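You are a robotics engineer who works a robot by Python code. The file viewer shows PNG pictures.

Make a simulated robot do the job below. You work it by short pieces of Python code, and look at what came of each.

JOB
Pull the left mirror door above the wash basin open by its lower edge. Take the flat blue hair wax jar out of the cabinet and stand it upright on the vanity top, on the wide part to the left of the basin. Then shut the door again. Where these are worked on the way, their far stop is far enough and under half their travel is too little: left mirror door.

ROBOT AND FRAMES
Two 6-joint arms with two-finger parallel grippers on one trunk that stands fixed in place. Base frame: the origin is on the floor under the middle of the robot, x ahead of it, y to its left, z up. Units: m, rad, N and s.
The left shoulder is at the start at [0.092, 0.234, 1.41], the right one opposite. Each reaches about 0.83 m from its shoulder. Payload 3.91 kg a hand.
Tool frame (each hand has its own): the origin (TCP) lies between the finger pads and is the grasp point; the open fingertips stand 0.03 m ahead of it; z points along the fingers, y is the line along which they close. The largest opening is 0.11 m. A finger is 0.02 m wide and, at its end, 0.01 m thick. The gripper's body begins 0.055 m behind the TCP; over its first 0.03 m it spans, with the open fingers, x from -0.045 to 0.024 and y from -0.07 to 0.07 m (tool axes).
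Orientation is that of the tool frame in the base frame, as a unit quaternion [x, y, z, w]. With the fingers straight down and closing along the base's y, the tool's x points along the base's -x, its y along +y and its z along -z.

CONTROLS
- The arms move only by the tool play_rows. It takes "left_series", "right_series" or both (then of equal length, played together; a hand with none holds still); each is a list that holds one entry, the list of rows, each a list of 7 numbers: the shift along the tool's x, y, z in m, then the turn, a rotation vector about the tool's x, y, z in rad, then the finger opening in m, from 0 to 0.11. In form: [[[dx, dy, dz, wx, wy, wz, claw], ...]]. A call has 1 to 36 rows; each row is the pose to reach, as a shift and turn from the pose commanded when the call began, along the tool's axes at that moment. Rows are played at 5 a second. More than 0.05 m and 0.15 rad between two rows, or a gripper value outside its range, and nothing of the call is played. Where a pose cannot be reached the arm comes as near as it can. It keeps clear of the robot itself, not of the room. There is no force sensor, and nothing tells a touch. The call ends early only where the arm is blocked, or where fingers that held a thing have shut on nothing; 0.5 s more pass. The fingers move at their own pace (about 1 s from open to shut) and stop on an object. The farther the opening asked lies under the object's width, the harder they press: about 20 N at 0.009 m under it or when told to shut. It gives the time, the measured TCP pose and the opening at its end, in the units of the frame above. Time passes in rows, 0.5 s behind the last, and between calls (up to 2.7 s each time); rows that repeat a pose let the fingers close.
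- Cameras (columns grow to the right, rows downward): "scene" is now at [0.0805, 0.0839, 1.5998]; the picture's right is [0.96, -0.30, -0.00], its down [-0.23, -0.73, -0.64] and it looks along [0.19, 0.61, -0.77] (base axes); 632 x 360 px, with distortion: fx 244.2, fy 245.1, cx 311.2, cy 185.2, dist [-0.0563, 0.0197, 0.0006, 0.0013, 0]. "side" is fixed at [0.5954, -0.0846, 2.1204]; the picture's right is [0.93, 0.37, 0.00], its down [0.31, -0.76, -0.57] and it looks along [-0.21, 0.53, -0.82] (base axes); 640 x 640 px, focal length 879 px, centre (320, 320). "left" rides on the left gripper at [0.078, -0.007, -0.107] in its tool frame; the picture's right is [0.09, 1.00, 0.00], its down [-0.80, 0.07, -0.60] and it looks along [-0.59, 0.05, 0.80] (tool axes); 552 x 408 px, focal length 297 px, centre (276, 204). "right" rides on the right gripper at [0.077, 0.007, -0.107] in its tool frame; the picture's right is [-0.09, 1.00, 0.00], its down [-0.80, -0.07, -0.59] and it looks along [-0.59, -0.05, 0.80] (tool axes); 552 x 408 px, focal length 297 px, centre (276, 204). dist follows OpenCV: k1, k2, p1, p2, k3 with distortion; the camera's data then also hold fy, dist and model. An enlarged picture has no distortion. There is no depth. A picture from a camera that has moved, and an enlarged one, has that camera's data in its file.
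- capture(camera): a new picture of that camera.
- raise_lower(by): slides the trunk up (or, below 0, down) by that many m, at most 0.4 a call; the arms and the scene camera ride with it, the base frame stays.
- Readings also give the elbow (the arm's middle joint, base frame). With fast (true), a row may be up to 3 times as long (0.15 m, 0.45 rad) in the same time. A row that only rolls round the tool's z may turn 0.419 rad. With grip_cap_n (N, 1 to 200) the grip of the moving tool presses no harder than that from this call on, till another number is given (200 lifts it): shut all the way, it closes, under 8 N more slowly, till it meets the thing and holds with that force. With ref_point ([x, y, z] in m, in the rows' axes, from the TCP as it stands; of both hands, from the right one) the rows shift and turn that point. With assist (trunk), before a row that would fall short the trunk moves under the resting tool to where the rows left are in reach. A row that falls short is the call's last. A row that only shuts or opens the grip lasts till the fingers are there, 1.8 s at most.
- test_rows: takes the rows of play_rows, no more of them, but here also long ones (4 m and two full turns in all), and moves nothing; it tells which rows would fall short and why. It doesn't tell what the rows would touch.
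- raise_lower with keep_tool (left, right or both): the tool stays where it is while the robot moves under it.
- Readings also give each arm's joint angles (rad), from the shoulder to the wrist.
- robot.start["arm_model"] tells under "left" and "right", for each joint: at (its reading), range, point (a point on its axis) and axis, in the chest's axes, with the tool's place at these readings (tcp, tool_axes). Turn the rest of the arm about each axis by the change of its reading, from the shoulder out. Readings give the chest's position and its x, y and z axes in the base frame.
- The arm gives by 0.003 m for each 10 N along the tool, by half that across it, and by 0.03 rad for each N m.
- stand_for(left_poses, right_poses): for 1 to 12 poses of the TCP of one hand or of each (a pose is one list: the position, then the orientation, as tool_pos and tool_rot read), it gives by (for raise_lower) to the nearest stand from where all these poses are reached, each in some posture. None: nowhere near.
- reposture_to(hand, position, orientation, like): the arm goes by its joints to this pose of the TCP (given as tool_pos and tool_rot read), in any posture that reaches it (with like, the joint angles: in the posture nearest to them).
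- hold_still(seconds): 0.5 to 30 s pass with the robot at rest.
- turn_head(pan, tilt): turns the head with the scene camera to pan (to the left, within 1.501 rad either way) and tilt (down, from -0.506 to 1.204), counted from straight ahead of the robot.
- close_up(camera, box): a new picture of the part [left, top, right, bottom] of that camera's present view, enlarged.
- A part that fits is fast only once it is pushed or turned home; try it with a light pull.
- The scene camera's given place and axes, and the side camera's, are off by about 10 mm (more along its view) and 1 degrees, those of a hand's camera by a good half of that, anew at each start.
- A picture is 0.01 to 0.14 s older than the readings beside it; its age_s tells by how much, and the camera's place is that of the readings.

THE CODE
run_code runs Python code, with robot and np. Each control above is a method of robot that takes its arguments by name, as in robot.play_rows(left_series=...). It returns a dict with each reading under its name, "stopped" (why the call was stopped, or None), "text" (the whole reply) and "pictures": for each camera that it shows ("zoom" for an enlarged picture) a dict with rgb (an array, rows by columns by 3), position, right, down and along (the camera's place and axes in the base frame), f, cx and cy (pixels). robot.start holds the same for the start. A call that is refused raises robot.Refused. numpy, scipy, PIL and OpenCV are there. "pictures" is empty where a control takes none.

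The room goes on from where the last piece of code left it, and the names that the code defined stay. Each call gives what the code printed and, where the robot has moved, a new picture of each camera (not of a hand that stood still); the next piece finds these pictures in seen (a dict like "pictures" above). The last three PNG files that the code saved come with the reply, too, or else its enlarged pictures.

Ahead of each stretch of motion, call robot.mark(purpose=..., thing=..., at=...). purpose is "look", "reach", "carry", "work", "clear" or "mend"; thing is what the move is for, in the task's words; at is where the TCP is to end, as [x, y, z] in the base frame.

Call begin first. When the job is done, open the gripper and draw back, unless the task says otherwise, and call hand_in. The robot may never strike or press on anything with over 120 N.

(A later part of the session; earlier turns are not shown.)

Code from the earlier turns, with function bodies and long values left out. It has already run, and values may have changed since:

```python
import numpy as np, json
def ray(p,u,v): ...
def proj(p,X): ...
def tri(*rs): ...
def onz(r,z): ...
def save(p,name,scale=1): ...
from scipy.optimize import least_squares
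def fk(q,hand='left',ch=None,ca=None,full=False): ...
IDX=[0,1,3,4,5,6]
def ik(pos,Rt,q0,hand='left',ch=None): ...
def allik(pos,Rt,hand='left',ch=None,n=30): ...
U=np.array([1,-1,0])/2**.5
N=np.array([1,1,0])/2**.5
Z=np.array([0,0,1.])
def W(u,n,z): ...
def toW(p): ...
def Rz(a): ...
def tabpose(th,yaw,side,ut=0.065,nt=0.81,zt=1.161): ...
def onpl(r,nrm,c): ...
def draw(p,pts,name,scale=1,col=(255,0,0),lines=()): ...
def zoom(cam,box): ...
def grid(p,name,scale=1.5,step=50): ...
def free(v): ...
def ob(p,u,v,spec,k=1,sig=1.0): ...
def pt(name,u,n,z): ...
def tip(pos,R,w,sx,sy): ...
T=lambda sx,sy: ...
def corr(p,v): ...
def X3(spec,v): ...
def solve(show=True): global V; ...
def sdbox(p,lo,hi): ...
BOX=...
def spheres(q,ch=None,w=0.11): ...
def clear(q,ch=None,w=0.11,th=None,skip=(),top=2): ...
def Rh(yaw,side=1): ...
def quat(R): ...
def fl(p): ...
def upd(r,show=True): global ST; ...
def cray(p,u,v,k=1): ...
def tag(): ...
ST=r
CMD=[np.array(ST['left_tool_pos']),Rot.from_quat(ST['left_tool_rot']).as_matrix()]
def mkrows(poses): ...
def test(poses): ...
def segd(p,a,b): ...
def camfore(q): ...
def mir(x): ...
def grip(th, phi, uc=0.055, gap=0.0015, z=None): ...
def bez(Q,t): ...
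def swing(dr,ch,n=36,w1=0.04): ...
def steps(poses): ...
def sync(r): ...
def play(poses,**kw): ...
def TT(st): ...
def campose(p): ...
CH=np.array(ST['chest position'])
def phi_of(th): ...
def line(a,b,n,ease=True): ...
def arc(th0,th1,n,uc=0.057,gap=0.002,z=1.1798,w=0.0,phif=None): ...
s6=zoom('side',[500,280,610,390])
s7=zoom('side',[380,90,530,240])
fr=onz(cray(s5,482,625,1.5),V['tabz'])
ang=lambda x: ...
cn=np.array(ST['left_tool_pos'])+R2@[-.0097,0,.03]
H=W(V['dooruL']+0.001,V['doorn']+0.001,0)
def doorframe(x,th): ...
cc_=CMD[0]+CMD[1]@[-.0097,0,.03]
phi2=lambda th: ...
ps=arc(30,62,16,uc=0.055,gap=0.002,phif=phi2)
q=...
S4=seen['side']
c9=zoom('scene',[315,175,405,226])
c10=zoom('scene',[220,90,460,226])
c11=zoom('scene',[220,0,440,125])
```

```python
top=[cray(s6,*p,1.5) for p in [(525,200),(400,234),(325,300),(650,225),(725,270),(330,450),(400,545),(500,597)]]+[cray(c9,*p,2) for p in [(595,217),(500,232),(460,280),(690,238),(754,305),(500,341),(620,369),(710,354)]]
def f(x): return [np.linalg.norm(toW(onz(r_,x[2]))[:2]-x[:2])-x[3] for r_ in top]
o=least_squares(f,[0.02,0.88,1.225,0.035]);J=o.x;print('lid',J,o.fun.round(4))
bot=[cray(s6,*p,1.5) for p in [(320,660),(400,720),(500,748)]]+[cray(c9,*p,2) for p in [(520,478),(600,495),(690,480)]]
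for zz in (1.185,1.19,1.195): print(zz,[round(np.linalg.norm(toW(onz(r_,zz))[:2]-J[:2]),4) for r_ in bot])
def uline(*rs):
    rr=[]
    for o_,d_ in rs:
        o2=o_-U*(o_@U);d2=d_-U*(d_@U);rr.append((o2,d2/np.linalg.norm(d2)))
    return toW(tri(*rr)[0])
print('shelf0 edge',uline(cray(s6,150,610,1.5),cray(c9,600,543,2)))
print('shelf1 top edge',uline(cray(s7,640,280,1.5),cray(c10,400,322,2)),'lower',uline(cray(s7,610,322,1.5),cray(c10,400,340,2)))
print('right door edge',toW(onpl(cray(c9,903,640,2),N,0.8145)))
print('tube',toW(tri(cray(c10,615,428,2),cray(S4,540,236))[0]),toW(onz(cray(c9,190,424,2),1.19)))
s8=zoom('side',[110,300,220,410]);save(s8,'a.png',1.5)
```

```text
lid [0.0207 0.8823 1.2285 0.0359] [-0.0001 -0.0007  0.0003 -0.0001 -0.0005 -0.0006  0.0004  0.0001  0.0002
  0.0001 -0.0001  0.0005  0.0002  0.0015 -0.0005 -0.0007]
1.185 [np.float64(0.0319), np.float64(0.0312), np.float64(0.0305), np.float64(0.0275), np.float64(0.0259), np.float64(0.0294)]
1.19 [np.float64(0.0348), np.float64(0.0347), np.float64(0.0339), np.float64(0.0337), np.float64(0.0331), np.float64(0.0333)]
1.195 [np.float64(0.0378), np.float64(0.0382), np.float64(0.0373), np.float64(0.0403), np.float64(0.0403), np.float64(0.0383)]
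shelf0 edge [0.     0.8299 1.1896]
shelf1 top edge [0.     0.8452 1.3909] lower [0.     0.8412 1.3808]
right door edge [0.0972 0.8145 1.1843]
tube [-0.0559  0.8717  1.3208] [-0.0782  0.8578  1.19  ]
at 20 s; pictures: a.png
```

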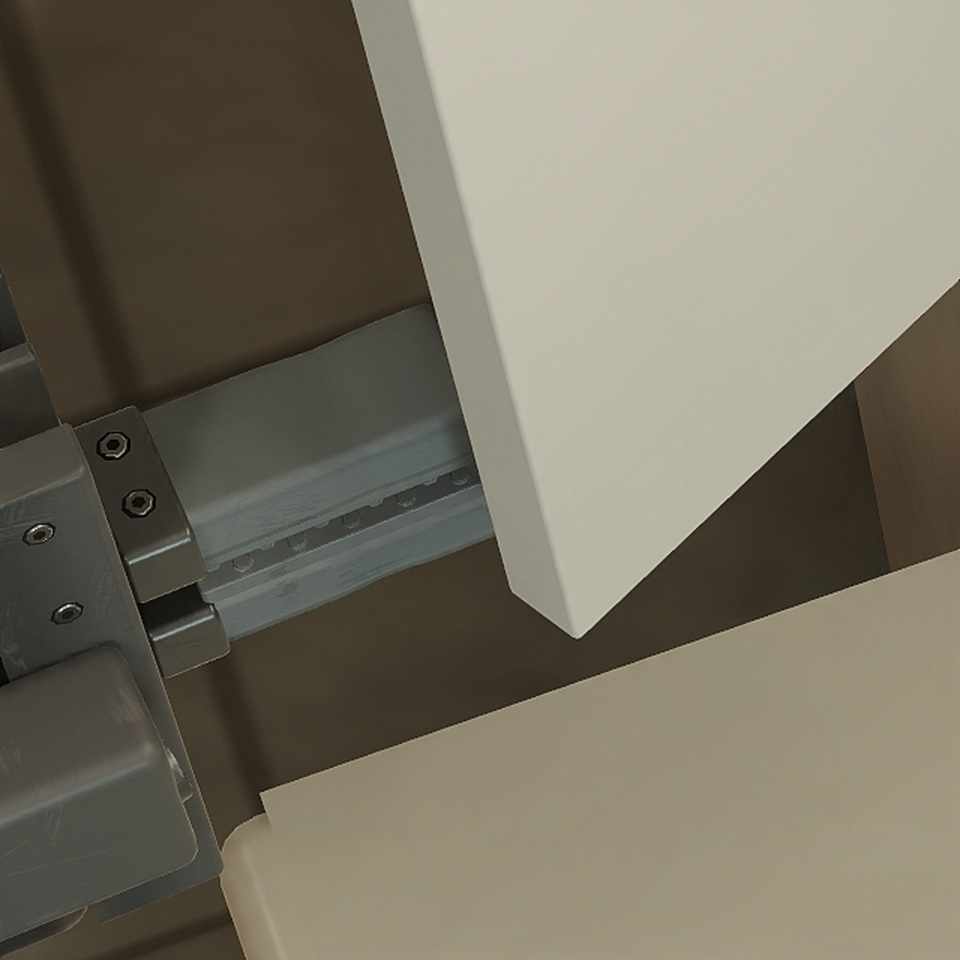

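```python
ic=onz(cray(s8,578,638,1.5),V['tabz0']);print(toW(ic),doorframe(ic,62),doorframe(onz(cray(s8,511,591,1.5),V['tabz0']),62))
def Rp(yaw,pitch,roll=0):
    # pitch>0: fingers down; roll 0: camera on top; roll -90: camera left (as at the lip)
    h=Rz(np.radians(yaw))@N;pr=np.radians(pitch)
    zz=h*np.cos(pr)-Z*np.sin(pr);xx=Z*np.cos(pr)+h*np.sin(pr)
    return np.c_[xx,np.cross(zz,xx),zz]@Rz(np.radians(roll))
print(np.abs(Rp(30,0,-90)-Rh(30)).max())
def spheres(q,ch=None,w=0.11):
    pos,R,P=fk(q,ch=ch,full=True);C_=[];r=[];nm=[]
    ua=(P[2]-P[1])/np.linalg.norm(P[2]-P[1]);fa=(P[5]-P[4])/np.linalg.norm(P[5]-P[4]);ea=np.cross(ua,fa);ea/=np.linalg.norm(ea)
    for t,rr in ((.06,.055),(.1,.053),(.14,.046),(.18,.046),(.22,.048),(.26,.05),(.3,.05)): C_.append(P[1]+t*ua);r.append(rr);nm.append('upper')
    for k in(-.02,.02): C_.append(P[3]+k*ea);r.append(0.046);nm.append('elbow')
    for t in (-.03,0,.04,.08,.12,.16): C_.append(P[4]+t*fa);r.append(0.04);nm.append('fore')
    C_.append(P[5]);r.append(0.052);nm.append('wrist')
    for l,rr,n_ in [((0,0,-.13),.033,'flange'),((0,.035,-.08),.03,'body'),((0,-.035,-.08),.03,'body'),((0,0,-.08),.03,'body'),((-.025,0,-.08),.026,'body'),((.085,-.007,-.117),.024,'cam')]+[((0,sy*(w/2+.005),z),.011,'finger') for sy in(1,-1) for z in(-.05,-.04,-.03,-.02,-.01,0,.01,.02)]:
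        C_.append(pos+R@np.array(l));r.append(rr);nm.append(n_)
    return np.array(C_),np.array(r),nm
BOX.pop('mirror',None)
BOX.update(rdoor=([0.097,0.80,1.17],[0.6,0.83,1.9]),shelf0=([-0.36,0.812,1.16],[0.6,0.96,1.19]),shelf1=([-0.36,0.842,1.376],[0.6,0.96,1.9]),tube=([-0.36,0.85,1.19],[-0.056,0.96,1.34]))
def doord(q,th,ch,w):
    c,r,nm=spheres(q,ch,w);cd=toW((c-H)@Rz(np.radians(th)).T+H)
    d=np.minimum(sdbox(cd,[V['dooruL'],V['doorn'],V['tabz0']],[V['dooruR'],V['doorn']+0.016,2.0]),sdbox(cd,[V['tabuL'],V['tabn'],V['tabz0']],[V['tabuR'],V['doorn'],V['tabz']]))-r
    i=d.argmin();return round(float(d[i]),3),nm[i]
def jarpose(yaw,pitch,c,zc):
    R=Rp(yaw,pitch);return W(c[0],c[1],zc)-0.010*R[:,2],R
for dz in (0,-0.08,-0.16):
  for yaw in (0,10):
    for back in (0,0.06,0.12):
        p_,R_=jarpose(yaw,25,J,1.212);p_=p_-back*Rz(np.radians(yaw))@N
        q,e=ik(p_,R_,[0.6,0.6,0,1.3,-0.6,-1.2,1.4],ch=CH+Z*dz)
        print(dz,yaw,back,q[IDX].round(2),round(e,3),toW(fk(q,ch=CH+Z*dz,full=True)[2][3]).round(2),[(th,)+doord(q,th,CH+Z*dz,.095) for th in(62,70,75,80,85)],round(camfore(q),3))
for dz in (0,-0.08,-0.16):
  for c in ((-0.08,0.55),(-0.15,0.5),(-0.1,0.47)):
    for yaw in (0,30,50):
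        p_,R_=jarpose(yaw,25,c,0.826)
        q,e=ik(p_,R_,[0.,0.3,0,0.8,-1.6,-1.,2.4],ch=CH+Z*dz)
        print('place',dz,c,yaw,q[IDX].round(2),round(e,3),clear(q,CH+Z*dz,0.072))
```

```text
[-0.1333  0.4224  1.1789] [0.0941 0.8276 1.1789] [0.0944 0.8144 1.1789]
2.220446049250313e-16
0 0 0 [ 1.04  0.75  0.03  0.68 -0.17  3.  ] 0.148 [-0.04  0.57  1.35] [(62, 0.019, 'upper'), (70, 0.071, 'upper'), (75, 0.102, 'upper'), (80, 0.135, 'upper'), (85, 0.171, 'upper')] 0.113
0 0 0.06 [ 0.35  0.9   1.01  1.07 -0.32  3.  ] 0.195 [-0.21  0.5   1.25] [(62, -0.035, 'fore'), (70, -0.051, 'upper'), (75, -0.017, 'upper'), (80, 0.016, 'elbow'), (85, 0.044, 'elbow')] 0.113
0 0 0.12 [ 0.42  0.14  2.36 -0.84 -1.91  3.  ] 0.245 [-0.02  0.37  1.13] [(62, 0.073, 'elbow'), (70, 0.108, 'upper'), (75, 0.134, 'upper'), (80, 0.159, 'upper'), (85, 0.189, 'upper')] 0.113
0 10 0 [ 1.    0.75  0.03  0.76 -0.08  3.  ] 0.17 [-0.05  0.56  1.34] [(62, 0.015, 'upper'), (70, 0.068, 'upper'), (75, 0.101, 'upper'), (80, 0.133, 'upper'), (85, 0.17, 'upper')] 0.113
0 10 0.06 [ 0.55  0.29  2.14 -0.84 -1.98  3.  ] 0.285 [-0.02  0.43  1.17] [(62, 0.047, 'upper'), (70, 0.092, 'upper'), (75, 0.124, 'upper'), (80, 0.152, 'upper'), (85, 0.184, 'upper')] 0.113
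0 10 0.12 [ 0.49  0.15  2.31 -0.95 -1.98  3.  ] 0.248 [0.   0.39 1.14] [(62, 0.078, 'upper'), (70, 0.115, 'upper'), (75, 0.136, 'upper'), (80, 0.16, 'upper'), (85, 0.19, 'upper')] 0.113
-0.08 0 0 [ 0.84  0.93  0.63  0.79 -0.64  3.  ] 0.171 [-0.12  0.56  1.26] [(62, -0.033, 'upper'), (70, 0.026, 'upper'), (75, 0.064, 'upper'), (80, 0.103, 'upper'), (85, 0.133, 'elbow')] 0.113
-0.08 0 0.06 [ 0.49  1.04  1.04  1.08 -0.59  3.  ] 0.212 [-0.21  0.53  1.22] [(62, -0.048, 'elbow'), (70, -0.043, 'upper'), (75, -0.011, 'upper'), (80, 0.018, 'elbow'), (85, 0.044, 'elbow')] 0.113
-0.08 0 0.12 [ 0.56  0.22  2.35 -0.86 -2.01  3.  ] 0.217 [0.   0.42 1.08] [(62, 0.071, 'upper'), (70, 0.107, 'upper'), (75, 0.131, 'upper'), (80, 0.158, 'upper'), (85, 0.188, 'upper')] 0.113
-0.08 10 0 [ 1.19  0.86  0.03  0.61 -0.38  3.  ] 0.188 [-0.05  0.58  1.33] [(62, 0.012, 'upper'), (70, 0.066, 'upper'), (75, 0.099, 'upper'), (80, 0.132, 'upper'), (85, 0.169, 'upper')] 0.113
-0.08 10 0.06 [ 0.67  0.35  2.11 -0.84 -2.01  3.  ] 0.256 [-0.    0.46  1.12] [(62, 0.049, 'upper'), (70, 0.096, 'upper'), (75, 0.123, 'upper'), (80, 0.152, 'upper'), (85, 0.185, 'upper')] 0.113
-0.08 10 0.12 [ 0.61  0.2   2.29 -0.97 -2.01  3.  ] 0.216 [0.02 0.42 1.09] [(62, 0.079, 'upper'), (70, 0.114, 'upper'), (75, 0.134, 'upper'), (80, 0.16, 'upper'), (85, 0.191, 'upper')] 0.113
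-0.16 0 0 [ 1.07  0.99  0.61  0.64 -0.92  3.  ] 0.173 [-0.11  0.58  1.24] [(62, -0.015, 'upper'), (70, 0.038, 'upper'), (75, 0.077, 'upper'), (80, 0.115, 'upper'), (85, 0.15, 'elbow')] 0.113
-0.16 0 0.06 [ 0.87  1.08  0.93  0.8  -1.05  3.  ] 0.216 [-0.16  0.57  1.22] [(62, -0.05, 'upper'), (70, 0.009, 'upper'), (75, 0.046, 'upper'), (80, 0.076, 'elbow'), (85, 0.099, 'elbow')] 0.113
-0.16 0 0.12 [ 0.69  0.28  2.3  -0.86 -2.01  3.  ] 0.198 [0.02 0.45 1.04] [(62, 0.079, 'upper'), (70, 0.107, 'upper'), (75, 0.13, 'upper'), (80, 0.158, 'upper'), (85, 0.189, 'upper')] 0.113
-0.16 10 0 [ 1.41  0.93  0.03  0.43 -0.65  3.  ] 0.193 [-0.05  0.58  1.32] [(62, 0.012, 'upper'), (70, 0.066, 'upper'), (75, 0.099, 'upper'), (80, 0.133, 'upper'), (85, 0.169, 'upper')] 0.113
-0.16 10 0.06 [ 0.81  0.44  2.01 -0.79 -2.01  3.  ] 0.231 [0.   0.5  1.09] [(62, 0.052, 'upper'), (70, 0.096, 'upper'), (75, 0.12, 'upper'), (80, 0.151, 'upper'), (85, 0.184, 'upper')] 0.113
-0.16 10 0.12 [ 0.73  0.26  2.23 -0.97 -2.01  3.  ] 0.193 [0.03 0.45 1.05] [(62, 0.084, 'upper'), (70, 0.111, 'upper'), (75, 0.134, 'upper'), (80, 0.16, 'upper'), (85, 0.192, 'upper')] 0.113
place 0 (-0.08, 0.55) 0 [-0.31  0.15  1.2   1.55  0.58  2.12] 0.0 [(0.011, 'vanity', 'finger'), (0.117, 'spray', 'finger')]
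place 0 (-0.08, 0.55) 30 [-0.12  0.06  1.09 -1.28 -1.07 -1.1 ] 0.0 [(0.011, 'vanity', 'finger'), (0.135, 'spray', 'finger')]
place 0 (-0.08, 0.55) 50 [ 0.05  0.06  0.92 -1.1  -1.37 -1.  ] 0.0 [(0.011, 'vanity', 'finger'), (0.146, 'spray', 'finger')]
place 0 (-0.15, 0.5) 0 [-0.48  0.17  1.26  1.39  0.57  2.34] 0.0 [(0.011, 'vanity', 'finger'), (0.14, 'spray', 'finger')]
place 0 (-0.15, 0.5) 30 [-0.33  0.07  1.23 -1.31 -1.02 -1.05] 0.0 [(0.011, 'vanity', 'finger'), (0.144, 'spray', 'finger')]
place 0 (-0.15, 0.5) 50 [-0.18  0.07  1.13 -1.11 -1.33 -1.01] 0.0 [(0.011, 'vanity', 'finger'), (0.13, 'spray', 'finger')]
place 0 (-0.1, 0.47) 0 [-0.48  0.05  1.3   1.34  0.6   2.25] 0.0 [(0.011, 'vanity', 'finger'), (0.179, 'spray', 'finger')]
place 0 (-0.1, 0.47) 30 [-0.31 -0.05  1.23 -1.42 -1.06 -1.05] 0.0 [(0.011, 'vanity', 'finger'), (0.197, 'spray', 'finger')]
place 0 (-0.1, 0.47) 50 [-0.15 -0.04  1.12 -1.21 -1.38 -0.99] 0.0 [(0.011, 'vanity', 'finger'), (0.183, 'spray', 'finger')]
place -0.08 (-0.08, 0.55) 0 [-0.44  0.17  1.6   1.97  0.62  1.64] 0.0 [(0.011, 'vanity', 'finger'), (0.117, 'spray', 'finger')]
place -0.08 (-0.08, 0.55) 30 [-0.24  0.06  1.5  -1.15 -1.16 -1.42] 0.0 [(0.011, 'vanity', 'finger'), (0.135, 'spray', 'finger')]
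place -0.08 (-0.08, 0.55) 50 [-0.08  0.06  1.36 -1.07 -1.5  -1.29] 0.0 [(0.011, 'vanity', 'finger'), (0.146, 'spray', 'finger')]
place -0.08 (-0.15, 0.5) 0 [-0.63  0.2   1.65  1.81  0.56  1.88] 0.0 [(0.011, 'vanity', 'finger'), (0.14, 'spray', 'finger')]
place -0.08 (-0.15, 0.5) 30 [-0.46  0.08  1.63 -1.16 -1.08 -1.35] 0.0 [(0.011, 'vanity', 'finger'), (0.144, 'spray', 'finger')]
place -0.08 (-0.15, 0.5) 50 [-0.3   0.07  1.54 -1.07 -1.45 -1.28] 0.0 [(0.011, 'vanity', 'finger'), (0.13, 'spray', 'finger')]
place -0.08 (-0.1, 0.47) 0 [-0.62  0.04  1.68  1.72  0.56  1.8 ] 0.0 [(0.011, 'vanity', 'finger'), (0.179, 'spray', 'finger')]
place -0.08 (-0.1, 0.47) 30 [-0.44 -0.08  1.62 -1.32 -1.09 -1.36] 0.0 [(0.011, 'vanity', 'finger'), (0.197, 'spray', 'finger')]
place -0.08 (-0.1, 0.47) 50 [-0.27 -0.07  1.53 -1.21 -1.46 -1.28] 0.0 [(0.011, 'vanity', 'finger'), (0.183, 'spray', 'finger')]
place -0.16 (-0.08, 0.55) 0 [-0.51  0.21  1.92  2.27  0.75  1.31] 0.0 [(0.011, 'vanity', 'finger'), (0.117, 'spray', 'finger')]
place -0.16 (-0.08, 0.55) 30 [-0.29  0.06  1.83 -1.05 -1.27 -1.68] 0.0 [(0.011, 'vanity', 'finger'), (0.135, 'spray', 'finger')]
place -0.16 (-0.08, 0.55) 50 [-0.12  0.07  1.69 -1.06 -1.63 -1.54] 0.0 [(0.011, 'vanity', 'finger'), (0.146, 'spray', 'finger')]
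place -0.16 (-0.15, 0.5) 0 [-0.73  0.26  1.97  2.15  0.66  1.54] 0.0 [(0.011, 'vanity', 'finger'), (0.14, 'spray', 'finger')]
place -0.16 (-0.15, 0.5) 30 [-0.53  0.09  1.95 -1.04 -1.19 -1.6 ] 0.0 [(0.011, 'vanity', 'finger'), (0.144, 'spray', 'finger')]
place -0.16 (-0.15, 0.5) 50 [-0.35  0.08  1.86 -1.04 -1.57 -1.51] 0.0 [(0.011, 'vanity', 'finger'), (0.13, 'spray', 'finger')]
place -0.16 (-0.1, 0.47) 0 [-0.72  0.04  2.01  2.07  0.61  1.39] 0.0 [(0.011, 'vanity', 'finger'), (0.179, 'spray', 'finger')]
place -0.16 (-0.1, 0.47) 30 [-0.51 -0.13  1.94 -1.23 -1.13 -1.65] 0.0 [(0.011, 'vanity', 'finger'), (0.197, 'spray', 'finger')]
place -0.16 (-0.1, 0.47) 50 [-0.33 -0.11  1.85 -1.23 -1.53 -1.54] 0.0 [(0.011, 'vanity', 'finger'), (0.183, 'spray', 'finger')]
at 20 s; pictures: none, as the robot has not moved
```

```python
for dz in (0,-0.1,-0.2):
 for pitch in (15,25):
  for yaw in (0,15,25):
    for back in (0,0.06,0.12):
        p_,R_=jarpose(yaw,pitch,J,1.212);p_=p_-back*Rz(np.radians(yaw))@N
        q,e=ik(p_,R_,[0.6,0.6,0,1.3,-0.6,-1.2,-2.],ch=CH+Z*dz)
        print(dz,pitch,yaw,back,q[IDX].round(2),round(e,3),toW(fk(q,ch=CH+Z*dz,full=True)[2][3]).round(2),[(th,doord(q,th,CH+Z*dz,.095)[0]) for th in(62,66,70,75,80)],clear(q,CH+Z*dz,.095,skip=('shelf0',),top=1))
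```

```text
0.46  1.18] [(62, -0.007), (66, 0.021), (70, 0.048), (75, 0.085), (80, 0.123)] [(-0.024, 'rdoor', 'finger')]
0 15 25 0.12 [ 0.46  0.35  1.57 -0.86 -1.49 -2.06] 0.0 [-0.05  0.43  1.16] [(62, 0.019), (66, 0.039), (70, 0.066), (75, 0.1), (80, 0.137)] [(-0.016, 'rdoor', 'finger')]
0 25 0 0 [ 0.41  0.77  1.44 -0.07 -1.07 -2.26] 0.0 [-0.17  0.49  1.22] [(62, -0.054), (66, -0.049), (70, -0.019), (75, 0.018), (80, 0.053)] [(0.011, 'rdoor', 'body')]
0 25 0 0.06 [ 0.29  0.76  1.7  -0.1  -1.23 -2.2 ] 0.0 [-0.2   0.47  1.2 ] [(62, -0.037), (66, -0.047), (70, -0.046), (75, -0.009), (80, 0.027)] [(0.013, 'rdoor', 'finger')]
0 25 0 0.12 [ 0.19  0.72  1.92 -0.16 -1.37 -2.18] 0.0 [-0.21  0.44  1.19] [(62, -0.037), (66, -0.04), (70, -0.05), (75, -0.028), (80, 0.009)] [(0.026, 'rdoor', 'finger')]
0 25 15 0 [ 0.52  0.67  1.34 -0.31 -1.26 -2.12] 0.0 [-0.12  0.5   1.22] [(62, -0.041), (66, -0.012), (70, 0.019), (75, 0.058), (80, 0.096)] [(-0.009, 'rdoor', 'body')]
0 25 15 0.06 [ 0.44  0.6   1.57 -0.38 -1.42 -2.13] 0.0 [-0.12  0.47  1.19] [(62, -0.047), (66, -0.016), (70, 0.012), (75, 0.05), (80, 0.089)] [(-0.01, 'rdoor', 'finger')]
0 25 15 0.12 [ 0.38  0.49  1.77 -0.48 -1.55 -2.18] 0.0 [-0.11  0.44  1.16] [(62, -0.025), (66, -0.011), (70, 0.016), (75, 0.054), (80, 0.094)] [(0.0, 'rdoor', 'finger')]
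0 25 25 0 [ 0.61  0.61  1.23 -0.46 -1.37 -2.03] 0.0 [-0.08  0.5   1.22] [(62, -0.016), (66, 0.014), (70, 0.042), (75, 0.08), (80, 0.119)] [(-0.02, 'rdoor', 'body')]
0 25 25 0.06 [ 0.55  0.52  1.44 -0.54 -1.51 -2.06] 0.0 [-0.08  0.48  1.2 ] [(62, -0.008), (66, 0.017), (70, 0.046), (75, 0.084), (80, 0.122)] [(-0.023, 'rdoor', 'finger')]
0 25 25 0.12 [ 0.5   0.4   1.6  -0.65 -1.62 -2.11] 0.0 [-0.06  0.45  1.17] [(62, 0.01), (66, 0.035), (70, 0.061), (75, 0.097), (80, 0.134)] [(-0.015, 'rdoor', 'finger')]
-0.1 15 0 0 [ 0.46  0.86  1.57 -0.11 -1.13 -2.24] 0.0 [-0.18  0.51  1.15] [(62, -0.042), (66, -0.051), (70, -0.021), (75, 0.014), (80, 0.047)] [(0.012, 'rdoor', 'body')]
-0.1 15 0 0.06 [ 0.35  0.87  1.82 -0.13 -1.3  -2.19] 0.0 [-0.2   0.49  1.14] [(62, -0.027), (66, -0.048), (70, -0.043), (75, -0.006), (80, 0.026)] [(0.013, 'rdoor', 'finger')]
-0.1 15 0 0.12 [ 0.27  0.84  2.04 -0.17 -1.46 -2.18] 0.0 [-0.22  0.48  1.12] [(62, -0.012), (66, -0.041), (70, -0.045), (75, -0.017), (80, 0.019)] [(0.026, 'rdoor', 'finger')]
-0.1 15 15 0 [ 0.58  0.73  1.47 -0.39 -1.33 -2.17] 0.0 [-0.12  0.52  1.14] [(62, -0.039), (66, -0.009), (70, 0.019), (75, 0.058), (80, 0.096)] [(-0.01, 'rdoor', 'body')]
-0.1 15 15 0.06 [ 0.51  0.66  1.69 -0.45 -1.48 -2.22] 0.0 [-0.12  0.5   1.11] [(62, -0.034), (66, -0.011), (70, 0.019), (75, 0.057), (80, 0.096)] [(-0.011, 'rdoor', 'finger')]
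-0.1 15 15 0.12 [ 0.47  0.55  1.88 -0.56 -1.61 -2.29] 0.0 [-0.1   0.47  1.09] [(62, -0.004), (66, 0.01), (70, 0.034), (75, 0.068), (80, 0.106)] [(-0.0, 'rdoor', 'finger')]
-0.1 15 25 0 [ 0.67  0.66  1.36 -0.55 -1.43 -2.12] 0.0 [-0.08  0.52  1.14] [(62, -0.012), (66, 0.015), (70, 0.044), (75, 0.082), (80, 0.12)] [(-0.022, 'rdoor', 'body')]
-0.1 15 25 0.06 [ 0.62  0.56  1.55 -0.64 -1.56 -2.18] 0.0 [-0.07  0.5   1.12] [(62, -0.003), (66, 0.025), (70, 0.052), (75, 0.089), (80, 0.128)] [(-0.024, 'rdoor', 'finger')]
-0.1 15 25 0.12 [ 0.59  0.43  1.7  -0.77 -1.66 -2.26] 0.0 [-0.04  0.47  1.09] [(62, 0.026), (66, 0.047), (70, 0.071), (75, 0.106), (80, 0.141)] [(-0.016, 'rdoor', 'finger')]
-0.1 25 0 0 [ 0.53  0.9   1.54  0.08 -1.27 -2.33] 0.0 [-0.17  0.53  1.17] [(62, -0.052), (66, -0.043), (70, -0.013), (75, 0.022), (80, 0.055)] [(0.011, 'rdoor', 'body')]
-0.1 25 0 0.06 [ 0.42  0.91  1.79  0.08 -1.43 -2.25] 0.0 [-0.2   0.51  1.16] [(62, -0.039), (66, -0.051), (70, -0.037), (75, -0.003), (80, 0.03)] [(0.013, 'rdoor', 'finger')]
-0.1 25 0 0.12 [ 0.34  0.9   2.02  0.05 -1.6  -2.2 ] 0.0 [-0.21  0.5   1.15] [(62, -0.02), (66, -0.04), (70, -0.049), (75, -0.017), (80, 0.017)] [(0.026, 'rdoor', 'finger')]
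-0.1 25 15 0 [ 0.64  0.77  1.45 -0.2  -1.45 -2.24] 0.0 [-0.12  0.53  1.16] [(62, -0.032), (66, -0.007), (70, 0.023), (75, 0.062), (80, 0.101)] [(-0.009, 'rdoor', 'body')]
-0.1 25 15 0.06 [ 0.58  0.71  1.68 -0.26 -1.62 -2.25] 0.0 [-0.12  0.51  1.14] [(62, -0.038), (66, -0.007), (70, 0.022), (75, 0.06), (80, 0.099)] [(-0.01, 'rdoor', 'finger')]
-0.1 25 15 0.12 [ 0.54  0.61  1.87 -0.36 -1.77 -2.3 ] 0.0 [-0.1   0.49  1.11] [(62, -0.022), (66, 0.002), (70, 0.032), (75, 0.068), (80, 0.107)] [(0.0, 'rdoor', 'finger')]
-0.1 25 25 0 [ 0.72  0.7   1.34 -0.37 -1.54 -2.18] 0.0 [-0.08  0.53  1.16] [(62, -0.011), (66, 0.016), (70, 0.046), (75, 0.083), (80, 0.121)] [(-0.02, 'rdoor', 'body')]
-0.1 25 25 0.06 [ 0.68  0.61  1.54 -0.45 -1.69 -2.21] 0.0 [-0.07  0.51  1.14] [(62, -0.003), (66, 0.024), (70, 0.052), (75, 0.09), (80, 0.128)] [(-0.023, 'rdoor', 'finger')]
-0.1 25 25 0.12 [ 0.65  0.49  1.7  -0.59 -1.81 -2.28] 0.0 [-0.04  0.49  1.11] [(62, 0.017), (66, 0.043), (70, 0.069), (75, 0.105), (80, 0.139)] [(-0.015, 'rdoor', 'finger')]
-0.2 15 0 0 [ 0.62  0.97  1.61  0.04 -1.29 -2.35] 0.0 [-0.17  0.54  1.1 ] [(62, -0.018), (66, -0.016), (70, 0.002), (75, 0.036), (80, 0.072)] [(0.012, 'rdoor', 'body')]
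-0.2 15 0 0.06 [ 0.53  1.    1.86  0.05 -1.47 -2.27] 0.0 [-0.2   0.53  1.1 ] [(62, -0.013), (66, -0.014), (70, -0.007), (75, 0.022), (80, 0.056)] [(0.013, 'rdoor', 'finger')]
-0.2 15 0 0.12 [ 0.48  1.01  2.08  0.04 -1.65 -2.23] 0.0 [-0.21  0.53  1.09] [(62, -0.006), (66, -0.01), (70, -0.008), (75, 0.017), (80, 0.05)] [(0.026, 'rdoor', 'finger')]
-0.2 15 15 0 [ 0.74  0.82  1.51 -0.28 -1.47 -2.32] 0.0 [-0.11  0.55  1.09] [(62, -0.005), (66, 0.011), (70, 0.035), (75, 0.071), (80, 0.109)] [(-0.01, 'rdoor', 'body')]
-0.2 15 15 0.06 [ 0.69  0.76  1.73 -0.34 -1.64 -2.35] 0.0 [-0.1   0.54  1.07] [(62, 0.009), (66, 0.02), (70, 0.042), (75, 0.076), (80, 0.113)] [(-0.011, 'rdoor', 'finger')]
-0.2 15 15 0.12 [ 0.68  0.66  1.92 -0.45 -1.79 -2.43] 0.0 [-0.08  0.52  1.05] [(62, 0.029), (66, 0.038), (70, 0.058), (75, 0.09), (80, 0.125)] [(-0.0, 'rdoor', 'finger')]
-0.2 15 25 0 [ 0.82  0.73  1.4  -0.48 -1.55 -2.28] 0.0 [-0.07  0.55  1.1 ] [(62, 0.009), (66, 0.029), (70, 0.055), (75, 0.091), (80, 0.126)] [(-0.022, 'rdoor', 'body')]
-0.2 15 25 0.06 [ 0.79  0.64  1.59 -0.57 -1.69 -2.34] 0.0 [-0.05  0.53  1.07] [(62, 0.027), (66, 0.043), (70, 0.067), (75, 0.1), (80, 0.132)] [(-0.024, 'rdoor', 'finger')]
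-0.2 15 25 0.12 [ 0.78  0.52  1.74 -0.71 -1.8  -2.43] 0.0 [-0.02  0.51  1.05] [(62, 0.05), (66, 0.065), (70, 0.085), (75, 0.112), (80, 0.143)] [(-0.016, 'rdoor', 'finger')]
-0.2 25 0 0 [ 0.71  0.99  1.54  0.19 -1.43 -2.43] 0.0 [-0.16  0.55  1.12] [(62, -0.03), (66, -0.02), (70, 0.006), (75, 0.043), (80, 0.078)] [(0.011, 'rdoor', 'body')]
-0.2 25 0 0.06 [ 0.62  1.03  1.8   0.22 -1.6  -2.33] 0.0 [-0.19  0.55  1.12] [(62, -0.026), (66, -0.026), (70, -0.008), (75, 0.026), (80, 0.057)] [(0.013, 'rdoor', 'finger')]
-0.2 25 0 0.12 [ 0.56  1.05  2.03  0.24 -1.77 -2.24] 0.0 [-0.2   0.54  1.11] [(62, -0.023), (66, -0.024), (70, -0.015), (75, 0.017), (80, 0.046)] [(0.026, 'rdoor', 'finger')]
-0.2 25 15 0 [ 0.82  0.85  1.45 -0.13 -1.59 -2.37] 0.0 [-0.1   0.56  1.12] [(62, -0.014), (66, 0.01), (70, 0.037), (75, 0.074), (80, 0.113)] [(-0.009, 'rdoor', 'body')]
-0.2 25 15 0.06 [ 0.77  0.8   1.68 -0.17 -1.78 -2.37] 0.0 [-0.1   0.55  1.09] [(62, -0.003), (66, 0.015), (70, 0.04), (75, 0.076), (80, 0.115)] [(-0.01, 'rdoor', 'finger')]
-0.2 25 15 0.12 [ 0.75  0.71  1.87 -0.28 -1.95 -2.42] 0.0 [-0.08  0.54  1.07] [(62, 0.015), (66, 0.03), (70, 0.053), (75, 0.088), (80, 0.124)] [(0.0, 'rdoor', 'finger')]
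-0.2 25 25 0 [ 0.9   0.77  1.35 -0.32 -1.66 -2.32] 0.0 [-0.07  0.56  1.12] [(62, 0.005), (66, 0.028), (70, 0.056), (75, 0.093), (80, 0.127)] [(-0.02, 'rdoor', 'body')]
-0.2 25 25 0.06 [ 0.86  0.69  1.55 -0.41 -1.82 -2.35] 0.0 [-0.05  0.55  1.1 ] [(62, 0.02), (66, 0.039), (70, 0.065), (75, 0.1), (80, 0.132)] [(-0.023, 'rdoor', 'finger')]
-0.2 25 25 0.12 [ 0.85  0.57  1.71 -0.55 -1.95 -2.43] 0.0 [-0.02  0.53  1.07] [(62, 0.04), (66, 0.059), (70, 0.082), (75, 0.11), (80, 0.142)] [(-0.015, 'rdoor', 'finger')]
at 20 s; pictures: none, as the robot has not moved
```

```python
def dpt(th,rad,nn,z):
    # point in the door's frame: rad from the hinge, nn behind (+) the mirror face
    return H+Rz(-np.radians(th))@W(rad,nn-0.001,0)+Z*z
def stick(tipp,yaw,pitch,roll=-90):
    R=Rp(yaw,pitch,roll);return tipp-0.02*R[:,2],R   # tipp = centre of the fingertip
for nm,tp in (('in62 r.42',dpt(62,.42,.04,1.19)),('in62 r.36',dpt(62,.36,.04,1.19)),('in82 r.40',dpt(82,.40,.026,1.19)),('out82 r.42',dpt(82,.42,-.035,1.195)),('out82 r.36',dpt(82,.36,-.025,1.195))):
    print(nm,toW(tp).round(3))
    for pitch in (0,-15,-30,-45):
        row=[]
        for yaw in (0,15,30,45,60):
            q,e=ik(*stick(tp,yaw,pitch),[-0.9,0.3,0,2.1,-1.8,-0.8,0.3],ch=CH)
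            row.append(f'{yaw}:'+'/'.join(f'{v:.2f}' for v in q[[0,1,3,5]]) if e<1e-3 else f'{yaw}:--')
        print('  ',pitch,'  '.join(row))
```

```text
in62 r.42 [-0.125  0.462  1.19 ]
   0 0:-0.94/0.03/2.45/-0.61  15:-0.80/-0.21/2.44/-0.72  30:-0.64/-0.33/2.39/-0.94  45:-0.44/-0.30/2.31/-1.27  60:-0.25/-0.19/2.20/-1.65
   -15 0:-0.89/0.04/2.26/-0.73  15:-0.77/-0.14/2.25/-0.84  30:-0.63/-0.23/2.21/-1.04  45:-0.46/-0.22/2.14/-1.32  60:-0.29/-0.14/2.04/-1.65
   -30 0:-0.79/0.09/2.07/-1.00  15:-0.70/-0.03/2.06/-1.09  30:-0.58/-0.10/2.03/-1.25  45:-0.44/-0.10/1.96/-1.46  60:-0.30/-0.05/1.88/-1.71
   -45 0:-0.67/0.16/1.88/-1.29  15:-0.60/0.08/1.87/-1.36  30:-0.51/0.04/1.84/-1.47  45:-0.41/0.03/1.80/-1.63  60:-0.31/0.06/1.73/-1.80
in62 r.36 [-0.153  0.515  1.19 ]
   0 0:-0.86/0.42/2.40/-0.90  15:-0.70/0.21/2.41/-1.06  30:-0.53/0.08/2.37/-1.26  45:-0.35/0.06/2.28/-1.53  60:-0.18/0.12/2.16/-1.84
   -15 0:-0.81/0.34/2.21/-0.90  15:-0.69/0.18/2.22/-1.03  30:-0.54/0.08/2.18/-1.22  45:-0.38/0.07/2.10/-1.48  60:-0.23/0.11/2.00/-1.76
   -30 0:-0.73/0.33/2.01/-1.08  15:-0.63/0.21/2.02/-1.18  30:-0.51/0.14/1.99/-1.33  45:-0.38/0.13/1.92/-1.54  60:-0.25/0.16/1.83/-1.77
   -45 0:-0.61/0.35/1.81/-1.33  15:-0.54/0.28/1.81/-1.40  30:-0.45/0.23/1.79/-1.51  45:-0.35/0.22/1.74/-1.66  60:-0.25/0.23/1.66/-1.84
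in82 r.40 [-0.276  0.422  1.19 ]
   0 0:--  15:--  30:-1.07/0.21/2.43/-1.23  45:-0.88/0.16/2.44/-1.50  60:-0.68/0.21/2.40/-1.84
   -15 0:--  15:-1.13/0.28/2.19/-1.18  30:-1.01/0.18/2.24/-1.30  45:-0.85/0.14/2.25/-1.51  60:-0.68/0.18/2.22/-1.78
   -30 0:-1.09/0.40/1.94/-1.37  15:-1.02/0.30/2.01/-1.39  30:-0.92/0.22/2.04/-1.48  45:-0.80/0.20/2.05/-1.63  60:-0.67/0.23/2.03/-1.84
   -45 0:-0.95/0.42/1.76/-1.61  15:-0.90/0.35/1.82/-1.63  30:-0.82/0.30/1.85/-1.69  45:-0.74/0.28/1.85/-1.80  60:-0.64/0.30/1.83/-1.95
out82 r.42 [-0.334  0.393  1.195]
   0 0:--  15:--  30:--  45:-1.10/0.31/2.43/-1.55  60:-0.90/0.36/2.44/-1.90
   -15 0:--  15:--  30:--  45:-1.03/0.26/2.24/-1.58  60:-0.87/0.30/2.25/-1.85
   -30 0:--  15:-1.14/0.38/1.94/-1.51  30:-1.06/0.31/2.01/-1.58  45:-0.96/0.29/2.04/-1.71  60:-0.83/0.32/2.05/-1.91
   -45 0:-1.05/0.47/1.68/-1.74  15:-1.01/0.41/1.76/-1.75  30:-0.95/0.37/1.81/-1.79  45:-0.87/0.36/1.84/-1.89  60:--
out82 r.36 [-0.332  0.454  1.195]
   0 0:--  15:--  30:-1.14/0.61/2.37/-1.49  45:-0.95/0.58/2.39/-1.76  60:--
   -15 0:--  15:--  30:-1.05/0.50/2.18/-1.49  45:-0.90/0.47/2.21/-1.70  60:-0.74/0.50/2.18/-1.96
   -30 0:-1.11/0.60/1.83/-1.49  15:-1.04/0.53/1.92/-1.51  30:-0.95/0.47/1.98/-1.61  45:-0.83/0.45/2.00/-1.76  60:-0.71/0.47/1.98/-1.96
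   -45 0:-0.96/0.59/1.65/-1.70  15:-0.91/0.53/1.73/-1.72  30:-0.85/0.50/1.77/-1.78  45:-0.76/0.49/1.79/-1.89  60:--
at 20 s; pictures: none, as the robot has not moved
```

```python
from scipy.interpolate import PchipInterpolator
import itertools
def boxpts(lo,hi,st=0.006):
    g=[np.linspace(a,b,max(2,int((b-a)/st)+1)) for a,b in zip(lo,hi)]
    return np.array(list(itertools.product(*g)))
_body=np.vstack([boxpts((-.024,-.06,-.11),(.024,.06,-.055)),boxpts((-.045,-.022,-.11),(-.024,.022,-.055))]);_cam=boxpts((.062,-.025,-.135),(.105,.012,-.092))
def handpts(p,R,w):
    f=np.vstack([boxpts((-.0097,w/2,.005),(.0097,w/2+.01,.03),.004),boxpts((-.0105,w/2,-.055),(.0105,w/2+.015,.005),.004)]);f=np.vstack([f,f*[1,-1,1]])
    return {k:p+v@R.T for k,v in(('fing',f),('body',_body),('cam',_cam))}
def dsd(c,th):
    cd=toW((c-H)@Rz(np.radians(th)).T+H)
    return np.minimum(sdbox(cd,[V['dooruL'],V['doorn'],V['tabz0']],[V['dooruR']+.002,V['doorn']+0.015,2.0]),sdbox(cd,[V['tabuL'],V['tabn'],V['tabz0']],[V['tabuR']+.002,V['doorn'],V['tabz']]))
def check(poses,ths,q=None,every=1,skip=()):
    q=np.array(ST['left_joint angles']) if q is None else q
    ths=np.broadcast_to(ths,(len(poses),))
    for i,((p,R,w),th) in enumerate(zip(poses,ths)):
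        q,e=ik(p,R,q,ch=CH)
        if i%every and i!=len(poses)-1: continue
        c,r,nm=spheres(q,CH,w);m=[k for k,n in enumerate(nm) if n in('upper','elbow','fore','wrist','flange')]
        da=dsd(c[m],th)-r[m];hp=handpts(p,R,w)
        room=[(float((sdbox(toW(c[m]),*BOX[b])-r[m]).min()),b,'arm') for b in BOX if b not in skip]+[(float(sdbox(toW(v),*BOX[b]).min()),b,k) for b in BOX if b not in skip for k,v in hp.items()]
        rm=sorted(room)[:2]
        print(i+1,toW(p).round(3),q[IDX].round(2),'' if e<1e-3 else f'ERR{e:.3f}',f'door{th:.0f}: arm {da.min():.3f}',' '.join(f'{k} {dsd(v,th).min():.3f}' for k,v in hp.items()),'|',' '.join(f'{b}-{k} {d:.3f}' for d,b,k in rm),f'cf {camfore(q):.3f}')
    return q
def spl(keys):
    K=np.array(keys,float);f=PchipInterpolator(np.r_[K[0,0]-1,K[:,0],K[-1,0]+1],np.vstack([K[0,1:],K[:,1:],K[-1,1:]]))
    return [f(i) for i in range(int(K[0,0])+1,int(K[-1,0])+1)]
t0=doorframe(CMD[0]+0.02*CMD[1][:,2],62);rad0=t0[0]-toW(H)[0];nn0=t0[1]-V['doorn'];print(rad0,nn0,t0[2])
#     row, th, rad, nn, z, yaw, pitch, w
K=[(0,62,rad0,nn0,t0[2],4,0,.016),(3,62,rad0-.003,-.032,1.179,9,-2,.016),(6,62,.405,-.028,1.145,10,-14,.014),(9,62,.39,.034,1.147,18,-23,.014),(12,62,.38,.036,1.192,30,-25,.014)]
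rowsK=spl(K)
for x in np.linspace(0,1,13)[1:]:
    t=np.sin(x*np.pi/2)**2*0.6+0.4*(1-(1-x)**2)
    th=62+18*t;rowsK.append([th,.38,np.interp(th,[62,64],[.036,.028]),1.193,30+2*t,-25,.014])
ps2=[stick(dpt(k[0],k[1],k[2],k[3]),k[4],k[5])+(k[6],) for k in rowsK]
ps2=[(CMD[0],CMD[1],.016)]+ps2
qe=check(ps2,[62]+[k[0] for k in rowsK]);print(steps(ps2));t=test(ps2)
```

```text
0.41703570083934427 -0.014928757369891299 1.1798
1 [-0.174  0.419  1.18 ] [-1.07  0.09  2.41 -1.64 -0.7   0.32]  door62: arm 0.095 fing 0.002 body 0.050 cam 0.116 | tall-fing 0.214 spray-fing 0.240 cf 0.113
2 [-0.177  0.417  1.18 ] [-1.07  0.08  2.4  -1.65 -0.72  0.32]  door62: arm 0.096 fing 0.006 body 0.051 cam 0.119 | tall-fing 0.211 spray-fing 0.241 cf 0.113
3 [-0.184  0.414  1.179] [-1.08  0.07  2.4  -1.67 -0.75  0.34]  door62: arm 0.099 fing 0.006 body 0.051 cam 0.125 | tall-fing 0.206 spray-fing 0.243 cf 0.113
4 [-0.188  0.413  1.178] [-1.07  0.06  2.38 -1.7  -0.78  0.36]  door62: arm 0.099 fing 0.008 body 0.050 cam 0.128 | tall-fing 0.202 handle-fing 0.240 cf 0.112
5 [-0.189  0.416  1.168] [-1.04  0.06  2.31 -1.8  -0.81  0.45]  door62: arm 0.098 fing 0.006 body 0.049 cam 0.127 | tall-fing 0.200 spray-fing 0.236 cf 0.112
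6 [-0.189  0.419  1.15 ] [-0.99  0.06  2.19 -1.95 -0.89  0.59]  door62: arm 0.101 fing 0.008 body 0.050 cam 0.128 | tall-fing 0.197 spray-fing 0.226 cf 0.112
7 [-0.189  0.424  1.14 ] [-0.94  0.08  2.1  -2.04 -0.97  0.67]  door62: arm 0.104 fing 0.015 body 0.052 cam 0.129 | tall-fing 0.194 spray-fing 0.218 cf 0.112
8 [-0.176  0.436  1.139] [-0.86  0.07  2.06 -2.07 -1.02  0.65]  door62: arm 0.095 fing 0.014 body 0.042 cam 0.115 | tall-fing 0.199 spray-fing 0.207 cf 0.111
9 [-0.152  0.455  1.139] [-0.74  0.04  2.01 -2.08 -1.07  0.57]  door62: arm 0.086 fing 0.014 body 0.032 cam 0.094 | spray-fing 0.195 tall-fing 0.213 cf 0.109
10 [-0.139  0.468  1.139] [-0.66  0.04  1.98 -2.08 -1.12  0.5 ]  door62: arm 0.084 fing 0.016 body 0.027 cam 0.085 | spray-fing 0.188 vanity-arm 0.219 cf 0.107
11 [-0.139  0.473  1.151] [-0.62  0.03  2.   -2.04 -1.18  0.4 ]  door62: arm 0.075 fing 0.009 body 0.021 cam 0.074 | spray-fing 0.189 tall-fing 0.218 cf 0.103
12 [-0.139  0.477  1.172] [-0.58  0.04  2.05 -2.   -1.22  0.26]  door62: arm 0.060 fing 0.010 body 0.011 cam 0.057 | spray-fing 0.197 tall-fing 0.215 cf 0.099
13 [-0.138  0.479  1.184] [-0.56  0.04  2.08 -1.97 -1.25  0.19]  door62: arm 0.053 fing 0.011 body 0.006 cam 0.049 | spray-fing 0.203 tall-fing 0.214 cf 0.096
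14 [-0.151  0.472  1.185] [-0.6   0.05  2.1  -1.97 -1.26  0.21]  door63: arm 0.052 fing 0.005 body 0.006 cam 0.051 | tall-fing 0.203 spray-fing 0.206 cf 0.096
15 [-0.162  0.466  1.185] [-0.63  0.07  2.11 -1.96 -1.27  0.23]  door65: arm 0.052 fing 0.002 body 0.006 cam 0.052 | tall-fing 0.194 spray-fing 0.209 cf 0.096
16 [-0.173  0.46   1.185] [-0.66  0.08  2.11 -1.95 -1.28  0.25]  door67: arm 0.053 fing 0.001 body 0.007 cam 0.052 | tall-fing 0.186 spray-fing 0.212 cf 0.095
17 [-0.184  0.454  1.185] [-0.69  0.1   2.12 -1.94 -1.3   0.28]  door69: arm 0.054 fing 0.001 body 0.008 cam 0.052 | tall-fing 0.178 spray-fing 0.216 cf 0.095
18 [-0.197  0.449  1.185] [-0.73  0.12  2.12 -1.92 -1.32  0.3 ]  door71: arm 0.056 fing 0.000 body 0.009 cam 0.052 | tall-fing 0.169 tall-body 0.217 cf 0.094
19 [-0.209  0.444  1.185] [-0.76  0.14  2.13 -1.91 -1.34  0.32]  door73: arm 0.058 fing -0.000 body 0.011 cam 0.053 | tall-fing 0.161 handle-fing 0.207 cf 0.093
20 [-0.221  0.439  1.185] [-0.79  0.16  2.13 -1.89 -1.36  0.35]  door75: arm 0.059 fing -0.001 body 0.014 cam 0.053 | tall-fing 0.153 handle-fing 0.198 cf 0.093
21 [-0.232  0.436  1.185] [-0.82  0.19  2.13 -1.87 -1.38  0.37]  door76: arm 0.061 fing -0.001 body 0.016 cam 0.054 | tall-fing 0.147 handle-fing 0.190 cf 0.092
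22 [-0.242  0.433  1.185] [-0.84  0.21  2.12 -1.86 -1.4   0.39]  door78: arm 0.063 fing -0.002 body 0.017 cam 0.055 | tall-fing 0.142 handle-fing 0.183 cf 0.091
23 [-0.249  0.431  1.185] [-0.85  0.22  2.12 -1.84 -1.42  0.4 ]  door79: arm 0.064 fing -0.002 body 0.019 cam 0.055 | tall-fing 0.138 handle-fing 0.178 cf 0.091
24 [-0.253  0.43   1.185] [-0.86  0.23  2.12 -1.84 -1.43  0.41]  door80: arm 0.064 fing -0.002 body 0.020 cam 0.055 | tall-fing 0.136 handle-fing 0.174 cf 0.091
25 [-0.255  0.429  1.185] [-0.87  0.24  2.12 -1.83 -1.43  0.41]  door80: arm 0.065 fing -0.002 body 0.020 cam 0.056 | tall-fing 0.135 handle-fing 0.173 cf 0.090
(np.float64(0.030586857933423965), 0.0893191727723115)
every row is in reach
at 20 s; pictures: scene, side
```

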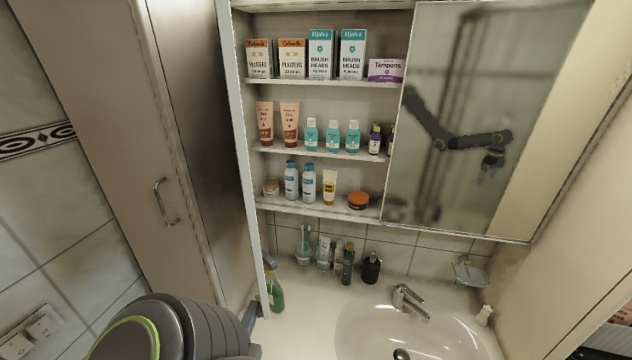

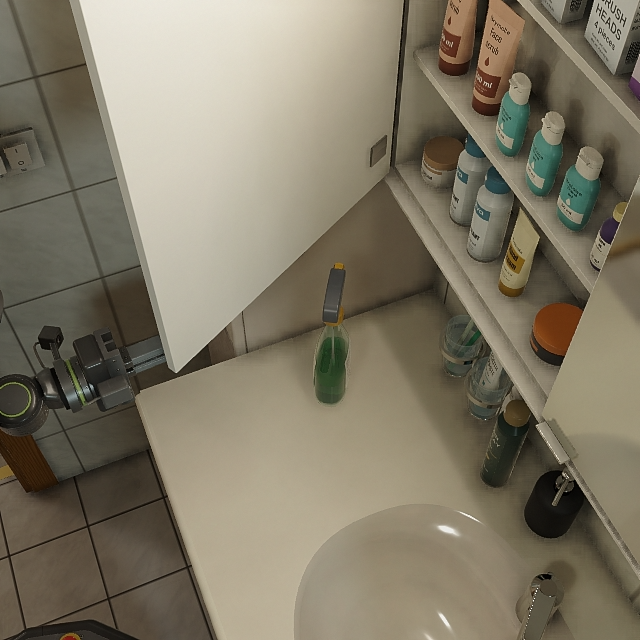

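```python
K=[(0,62,rad0,nn0,t0[2],4,0,.016),(3,62,rad0-.001,-.034,1.179,10,-2,.016),(6,62,.41,-.030,1.145,12,-14,.016),(10,62,.397,.038,1.150,24,-24,.016)]
ps2=[(CMD[0],CMD[1],.016)]+[stick(dpt(k[0],k[1],k[2],k[3]),k[4],k[5])+(k[6],) for k in spl(K)]
qe=check(ps2,62,every=3)
robot.mark(purpose='reach',thing='lower edge of the left mirror door',at=fl(ps2[-1][0]))
r=play(ps2)
s9=zoom('side',[110,300,220,410])
```

```text
1 [-0.174  0.419  1.18 ] [-1.07  0.09  2.41 -1.64 -0.7   0.32]  door62: arm 0.095 fing 0.002 body 0.050 cam 0.116 | tall-fing 0.214 spray-fing 0.240 cf 0.113
4 [-0.189  0.411  1.178] [-1.07  0.04  2.38 -1.7  -0.78  0.35]  door62: arm 0.101 fing 0.010 body 0.052 cam 0.130 | tall-fing 0.203 handle-fing 0.240 cf 0.112
7 [-0.188  0.419  1.14 ] [-0.93  0.04  2.11 -2.05 -0.97  0.65]  door62: arm 0.107 fing 0.015 body 0.055 cam 0.131 | tall-fing 0.197 spray-fing 0.222 cf 0.112
10 [-0.139  0.458  1.141] [-0.65 -0.01  1.98 -2.09 -1.16  0.45]  door62: arm 0.089 fing 0.010 body 0.036 cam 0.091 | spray-fing 0.196 tall-fing 0.221 cf 0.104
11 [-0.13   0.464  1.142] [-0.61 -0.02  1.96 -2.1  -1.19  0.42]  door62: arm 0.090 fing 0.016 body 0.036 cam 0.086 | spray-fing 0.193 vanity-arm 0.218 cf 0.103
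t 23.4 stopped None tcp [-0.1316  0.4627  1.1419] z [-0.373  0.833  0.408] y [ 0.165 -0.374  0.913] w 0.016 q [-0.614, -0.031, 0.0, 1.967, -2.11, -1.192, 0.426] chest [0.0039, -0.0, 1.44]
err [-0.0012 -0.0017  0.    ] rot [ 0.0008 -0.0025  0.0011]
at 23 s; pictures: scene, left, side, 085_zoom.png
```

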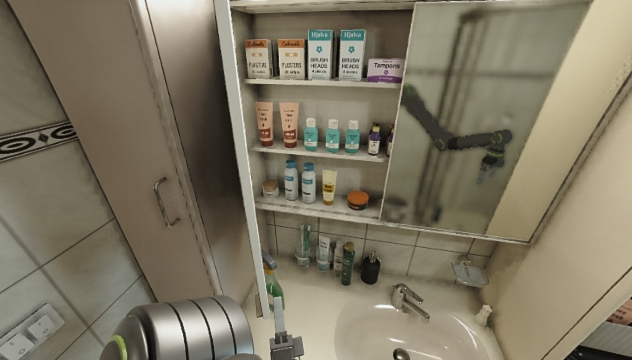

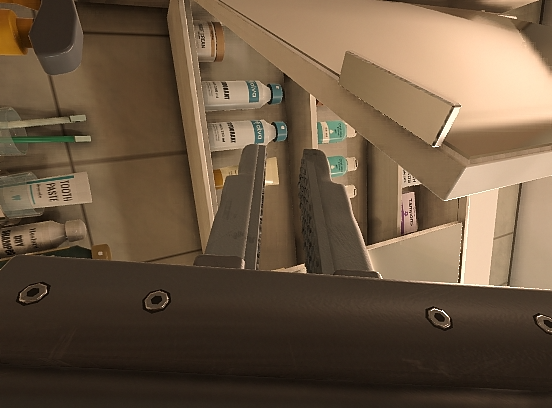

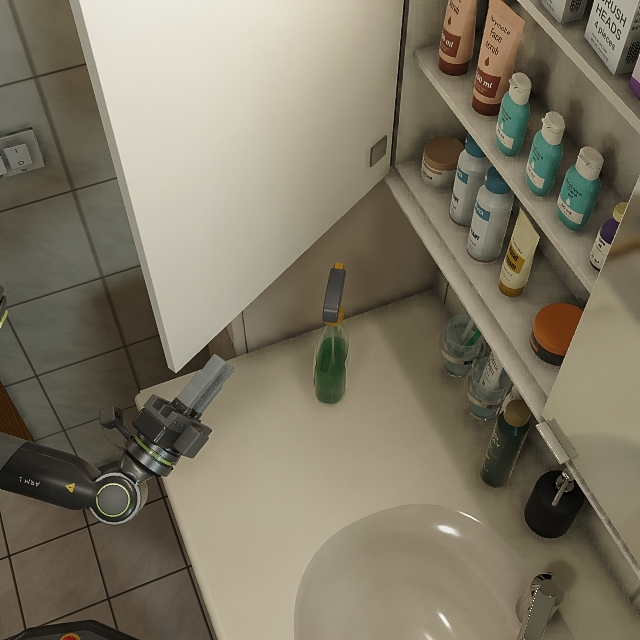

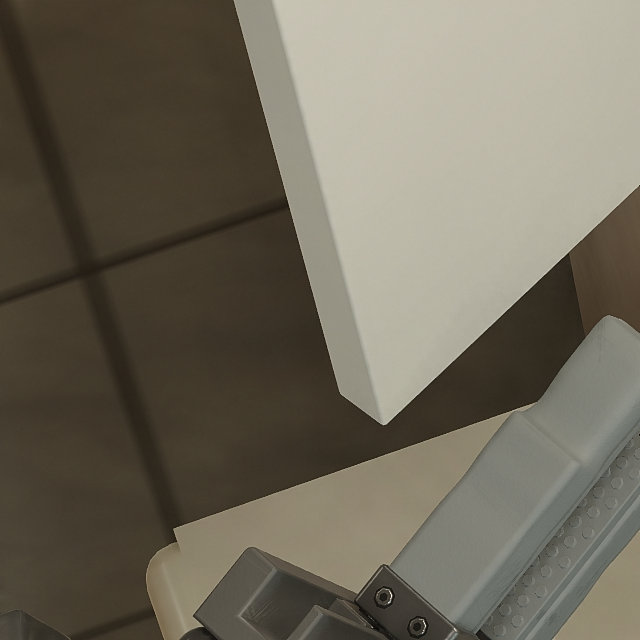

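```python
K=[(0,62,.397,.038,1.150,24,-24,.016),(3,62,.39,.036,1.186,33,-25,.016),(5,64.5,.388,.028,1.19,35,-25,.016),(9,73,.388,.028,1.19,34,-25,.016),(15,80,.388,.028,1.19,32,-25,.016)]
rk=spl(K)
ps2=[stick(dpt(k[0],k[1],k[2],k[3]),k[4],k[5])+(k[6],) for k in rk]
qe=check(ps2,[k[0] for k in rk],every=2)
robot.mark(purpose='work',thing='left mirror door',at=fl(ps2[-1][0]))
r=play(ps2)
```

```text
1 [-0.131  0.466  1.15 ] [-0.59 -0.02  1.99 -2.08 -1.21  0.36]  door62: arm 0.084 fing 0.013 body 0.032 cam 0.079 | spray-fing 0.196 vanity-arm 0.225 cf 0.101
3 [-0.133  0.471  1.178] [-0.54 -0.01  2.05 -2.02 -1.28  0.19]  door62: arm 0.066 fing 0.010 body 0.019 cam 0.061 | spray-fing 0.206 tall-fing 0.220 cf 0.094
5 [-0.155  0.461  1.182] [-0.59  0.02  2.08 -1.99 -1.32  0.18]  door64: arm 0.062 fing 0.001 body 0.016 cam 0.060 | tall-fing 0.201 spray-fing 0.211 cf 0.092
7 [-0.181  0.447  1.182] [-0.67  0.05  2.11 -1.96 -1.34  0.24]  door69: arm 0.064 fing 0.000 body 0.018 cam 0.061 | tall-fing 0.183 spray-fing 0.220 cf 0.092
9 [-0.207  0.436  1.182] [-0.75  0.1   2.12 -1.93 -1.36  0.3 ]  door73: arm 0.067 fing -0.001 body 0.020 cam 0.062 | tall-fing 0.166 handle-fing 0.212 cf 0.092
11 [-0.228  0.429  1.182] [-0.81  0.14  2.12 -1.9  -1.39  0.36]  door76: arm 0.069 fing -0.001 body 0.022 cam 0.063 | tall-fing 0.154 handle-fing 0.197 cf 0.092
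13 [-0.246  0.423  1.182] [-0.86  0.18  2.12 -1.88 -1.41  0.41]  door79: arm 0.070 fing -0.001 body 0.024 cam 0.064 | tall-fing 0.145 handle-fing 0.184 cf 0.092
15 [-0.253  0.421  1.182] [-0.88  0.2   2.11 -1.86 -1.42  0.43]  door80: arm 0.071 fing -0.001 body 0.025 cam 0.064 | tall-fing 0.141 handle-fing 0.179 cf 0.092
t 26.7 stopped None tcp [-0.2548  0.4187  1.1825] z [-0.482  0.767  0.425] y [ 0.229 -0.358  0.905] w 0.016 q [-0.89, 0.194, 0.0, 2.121, -1.874, -1.415, 0.438] chest [0.0028, 0.0001, 1.4391]
err [-0.0015 -0.0027  0.001 ] rot [0.0029 0.0026 0.0041]
at 27 s; pictures: scene, left, side
```

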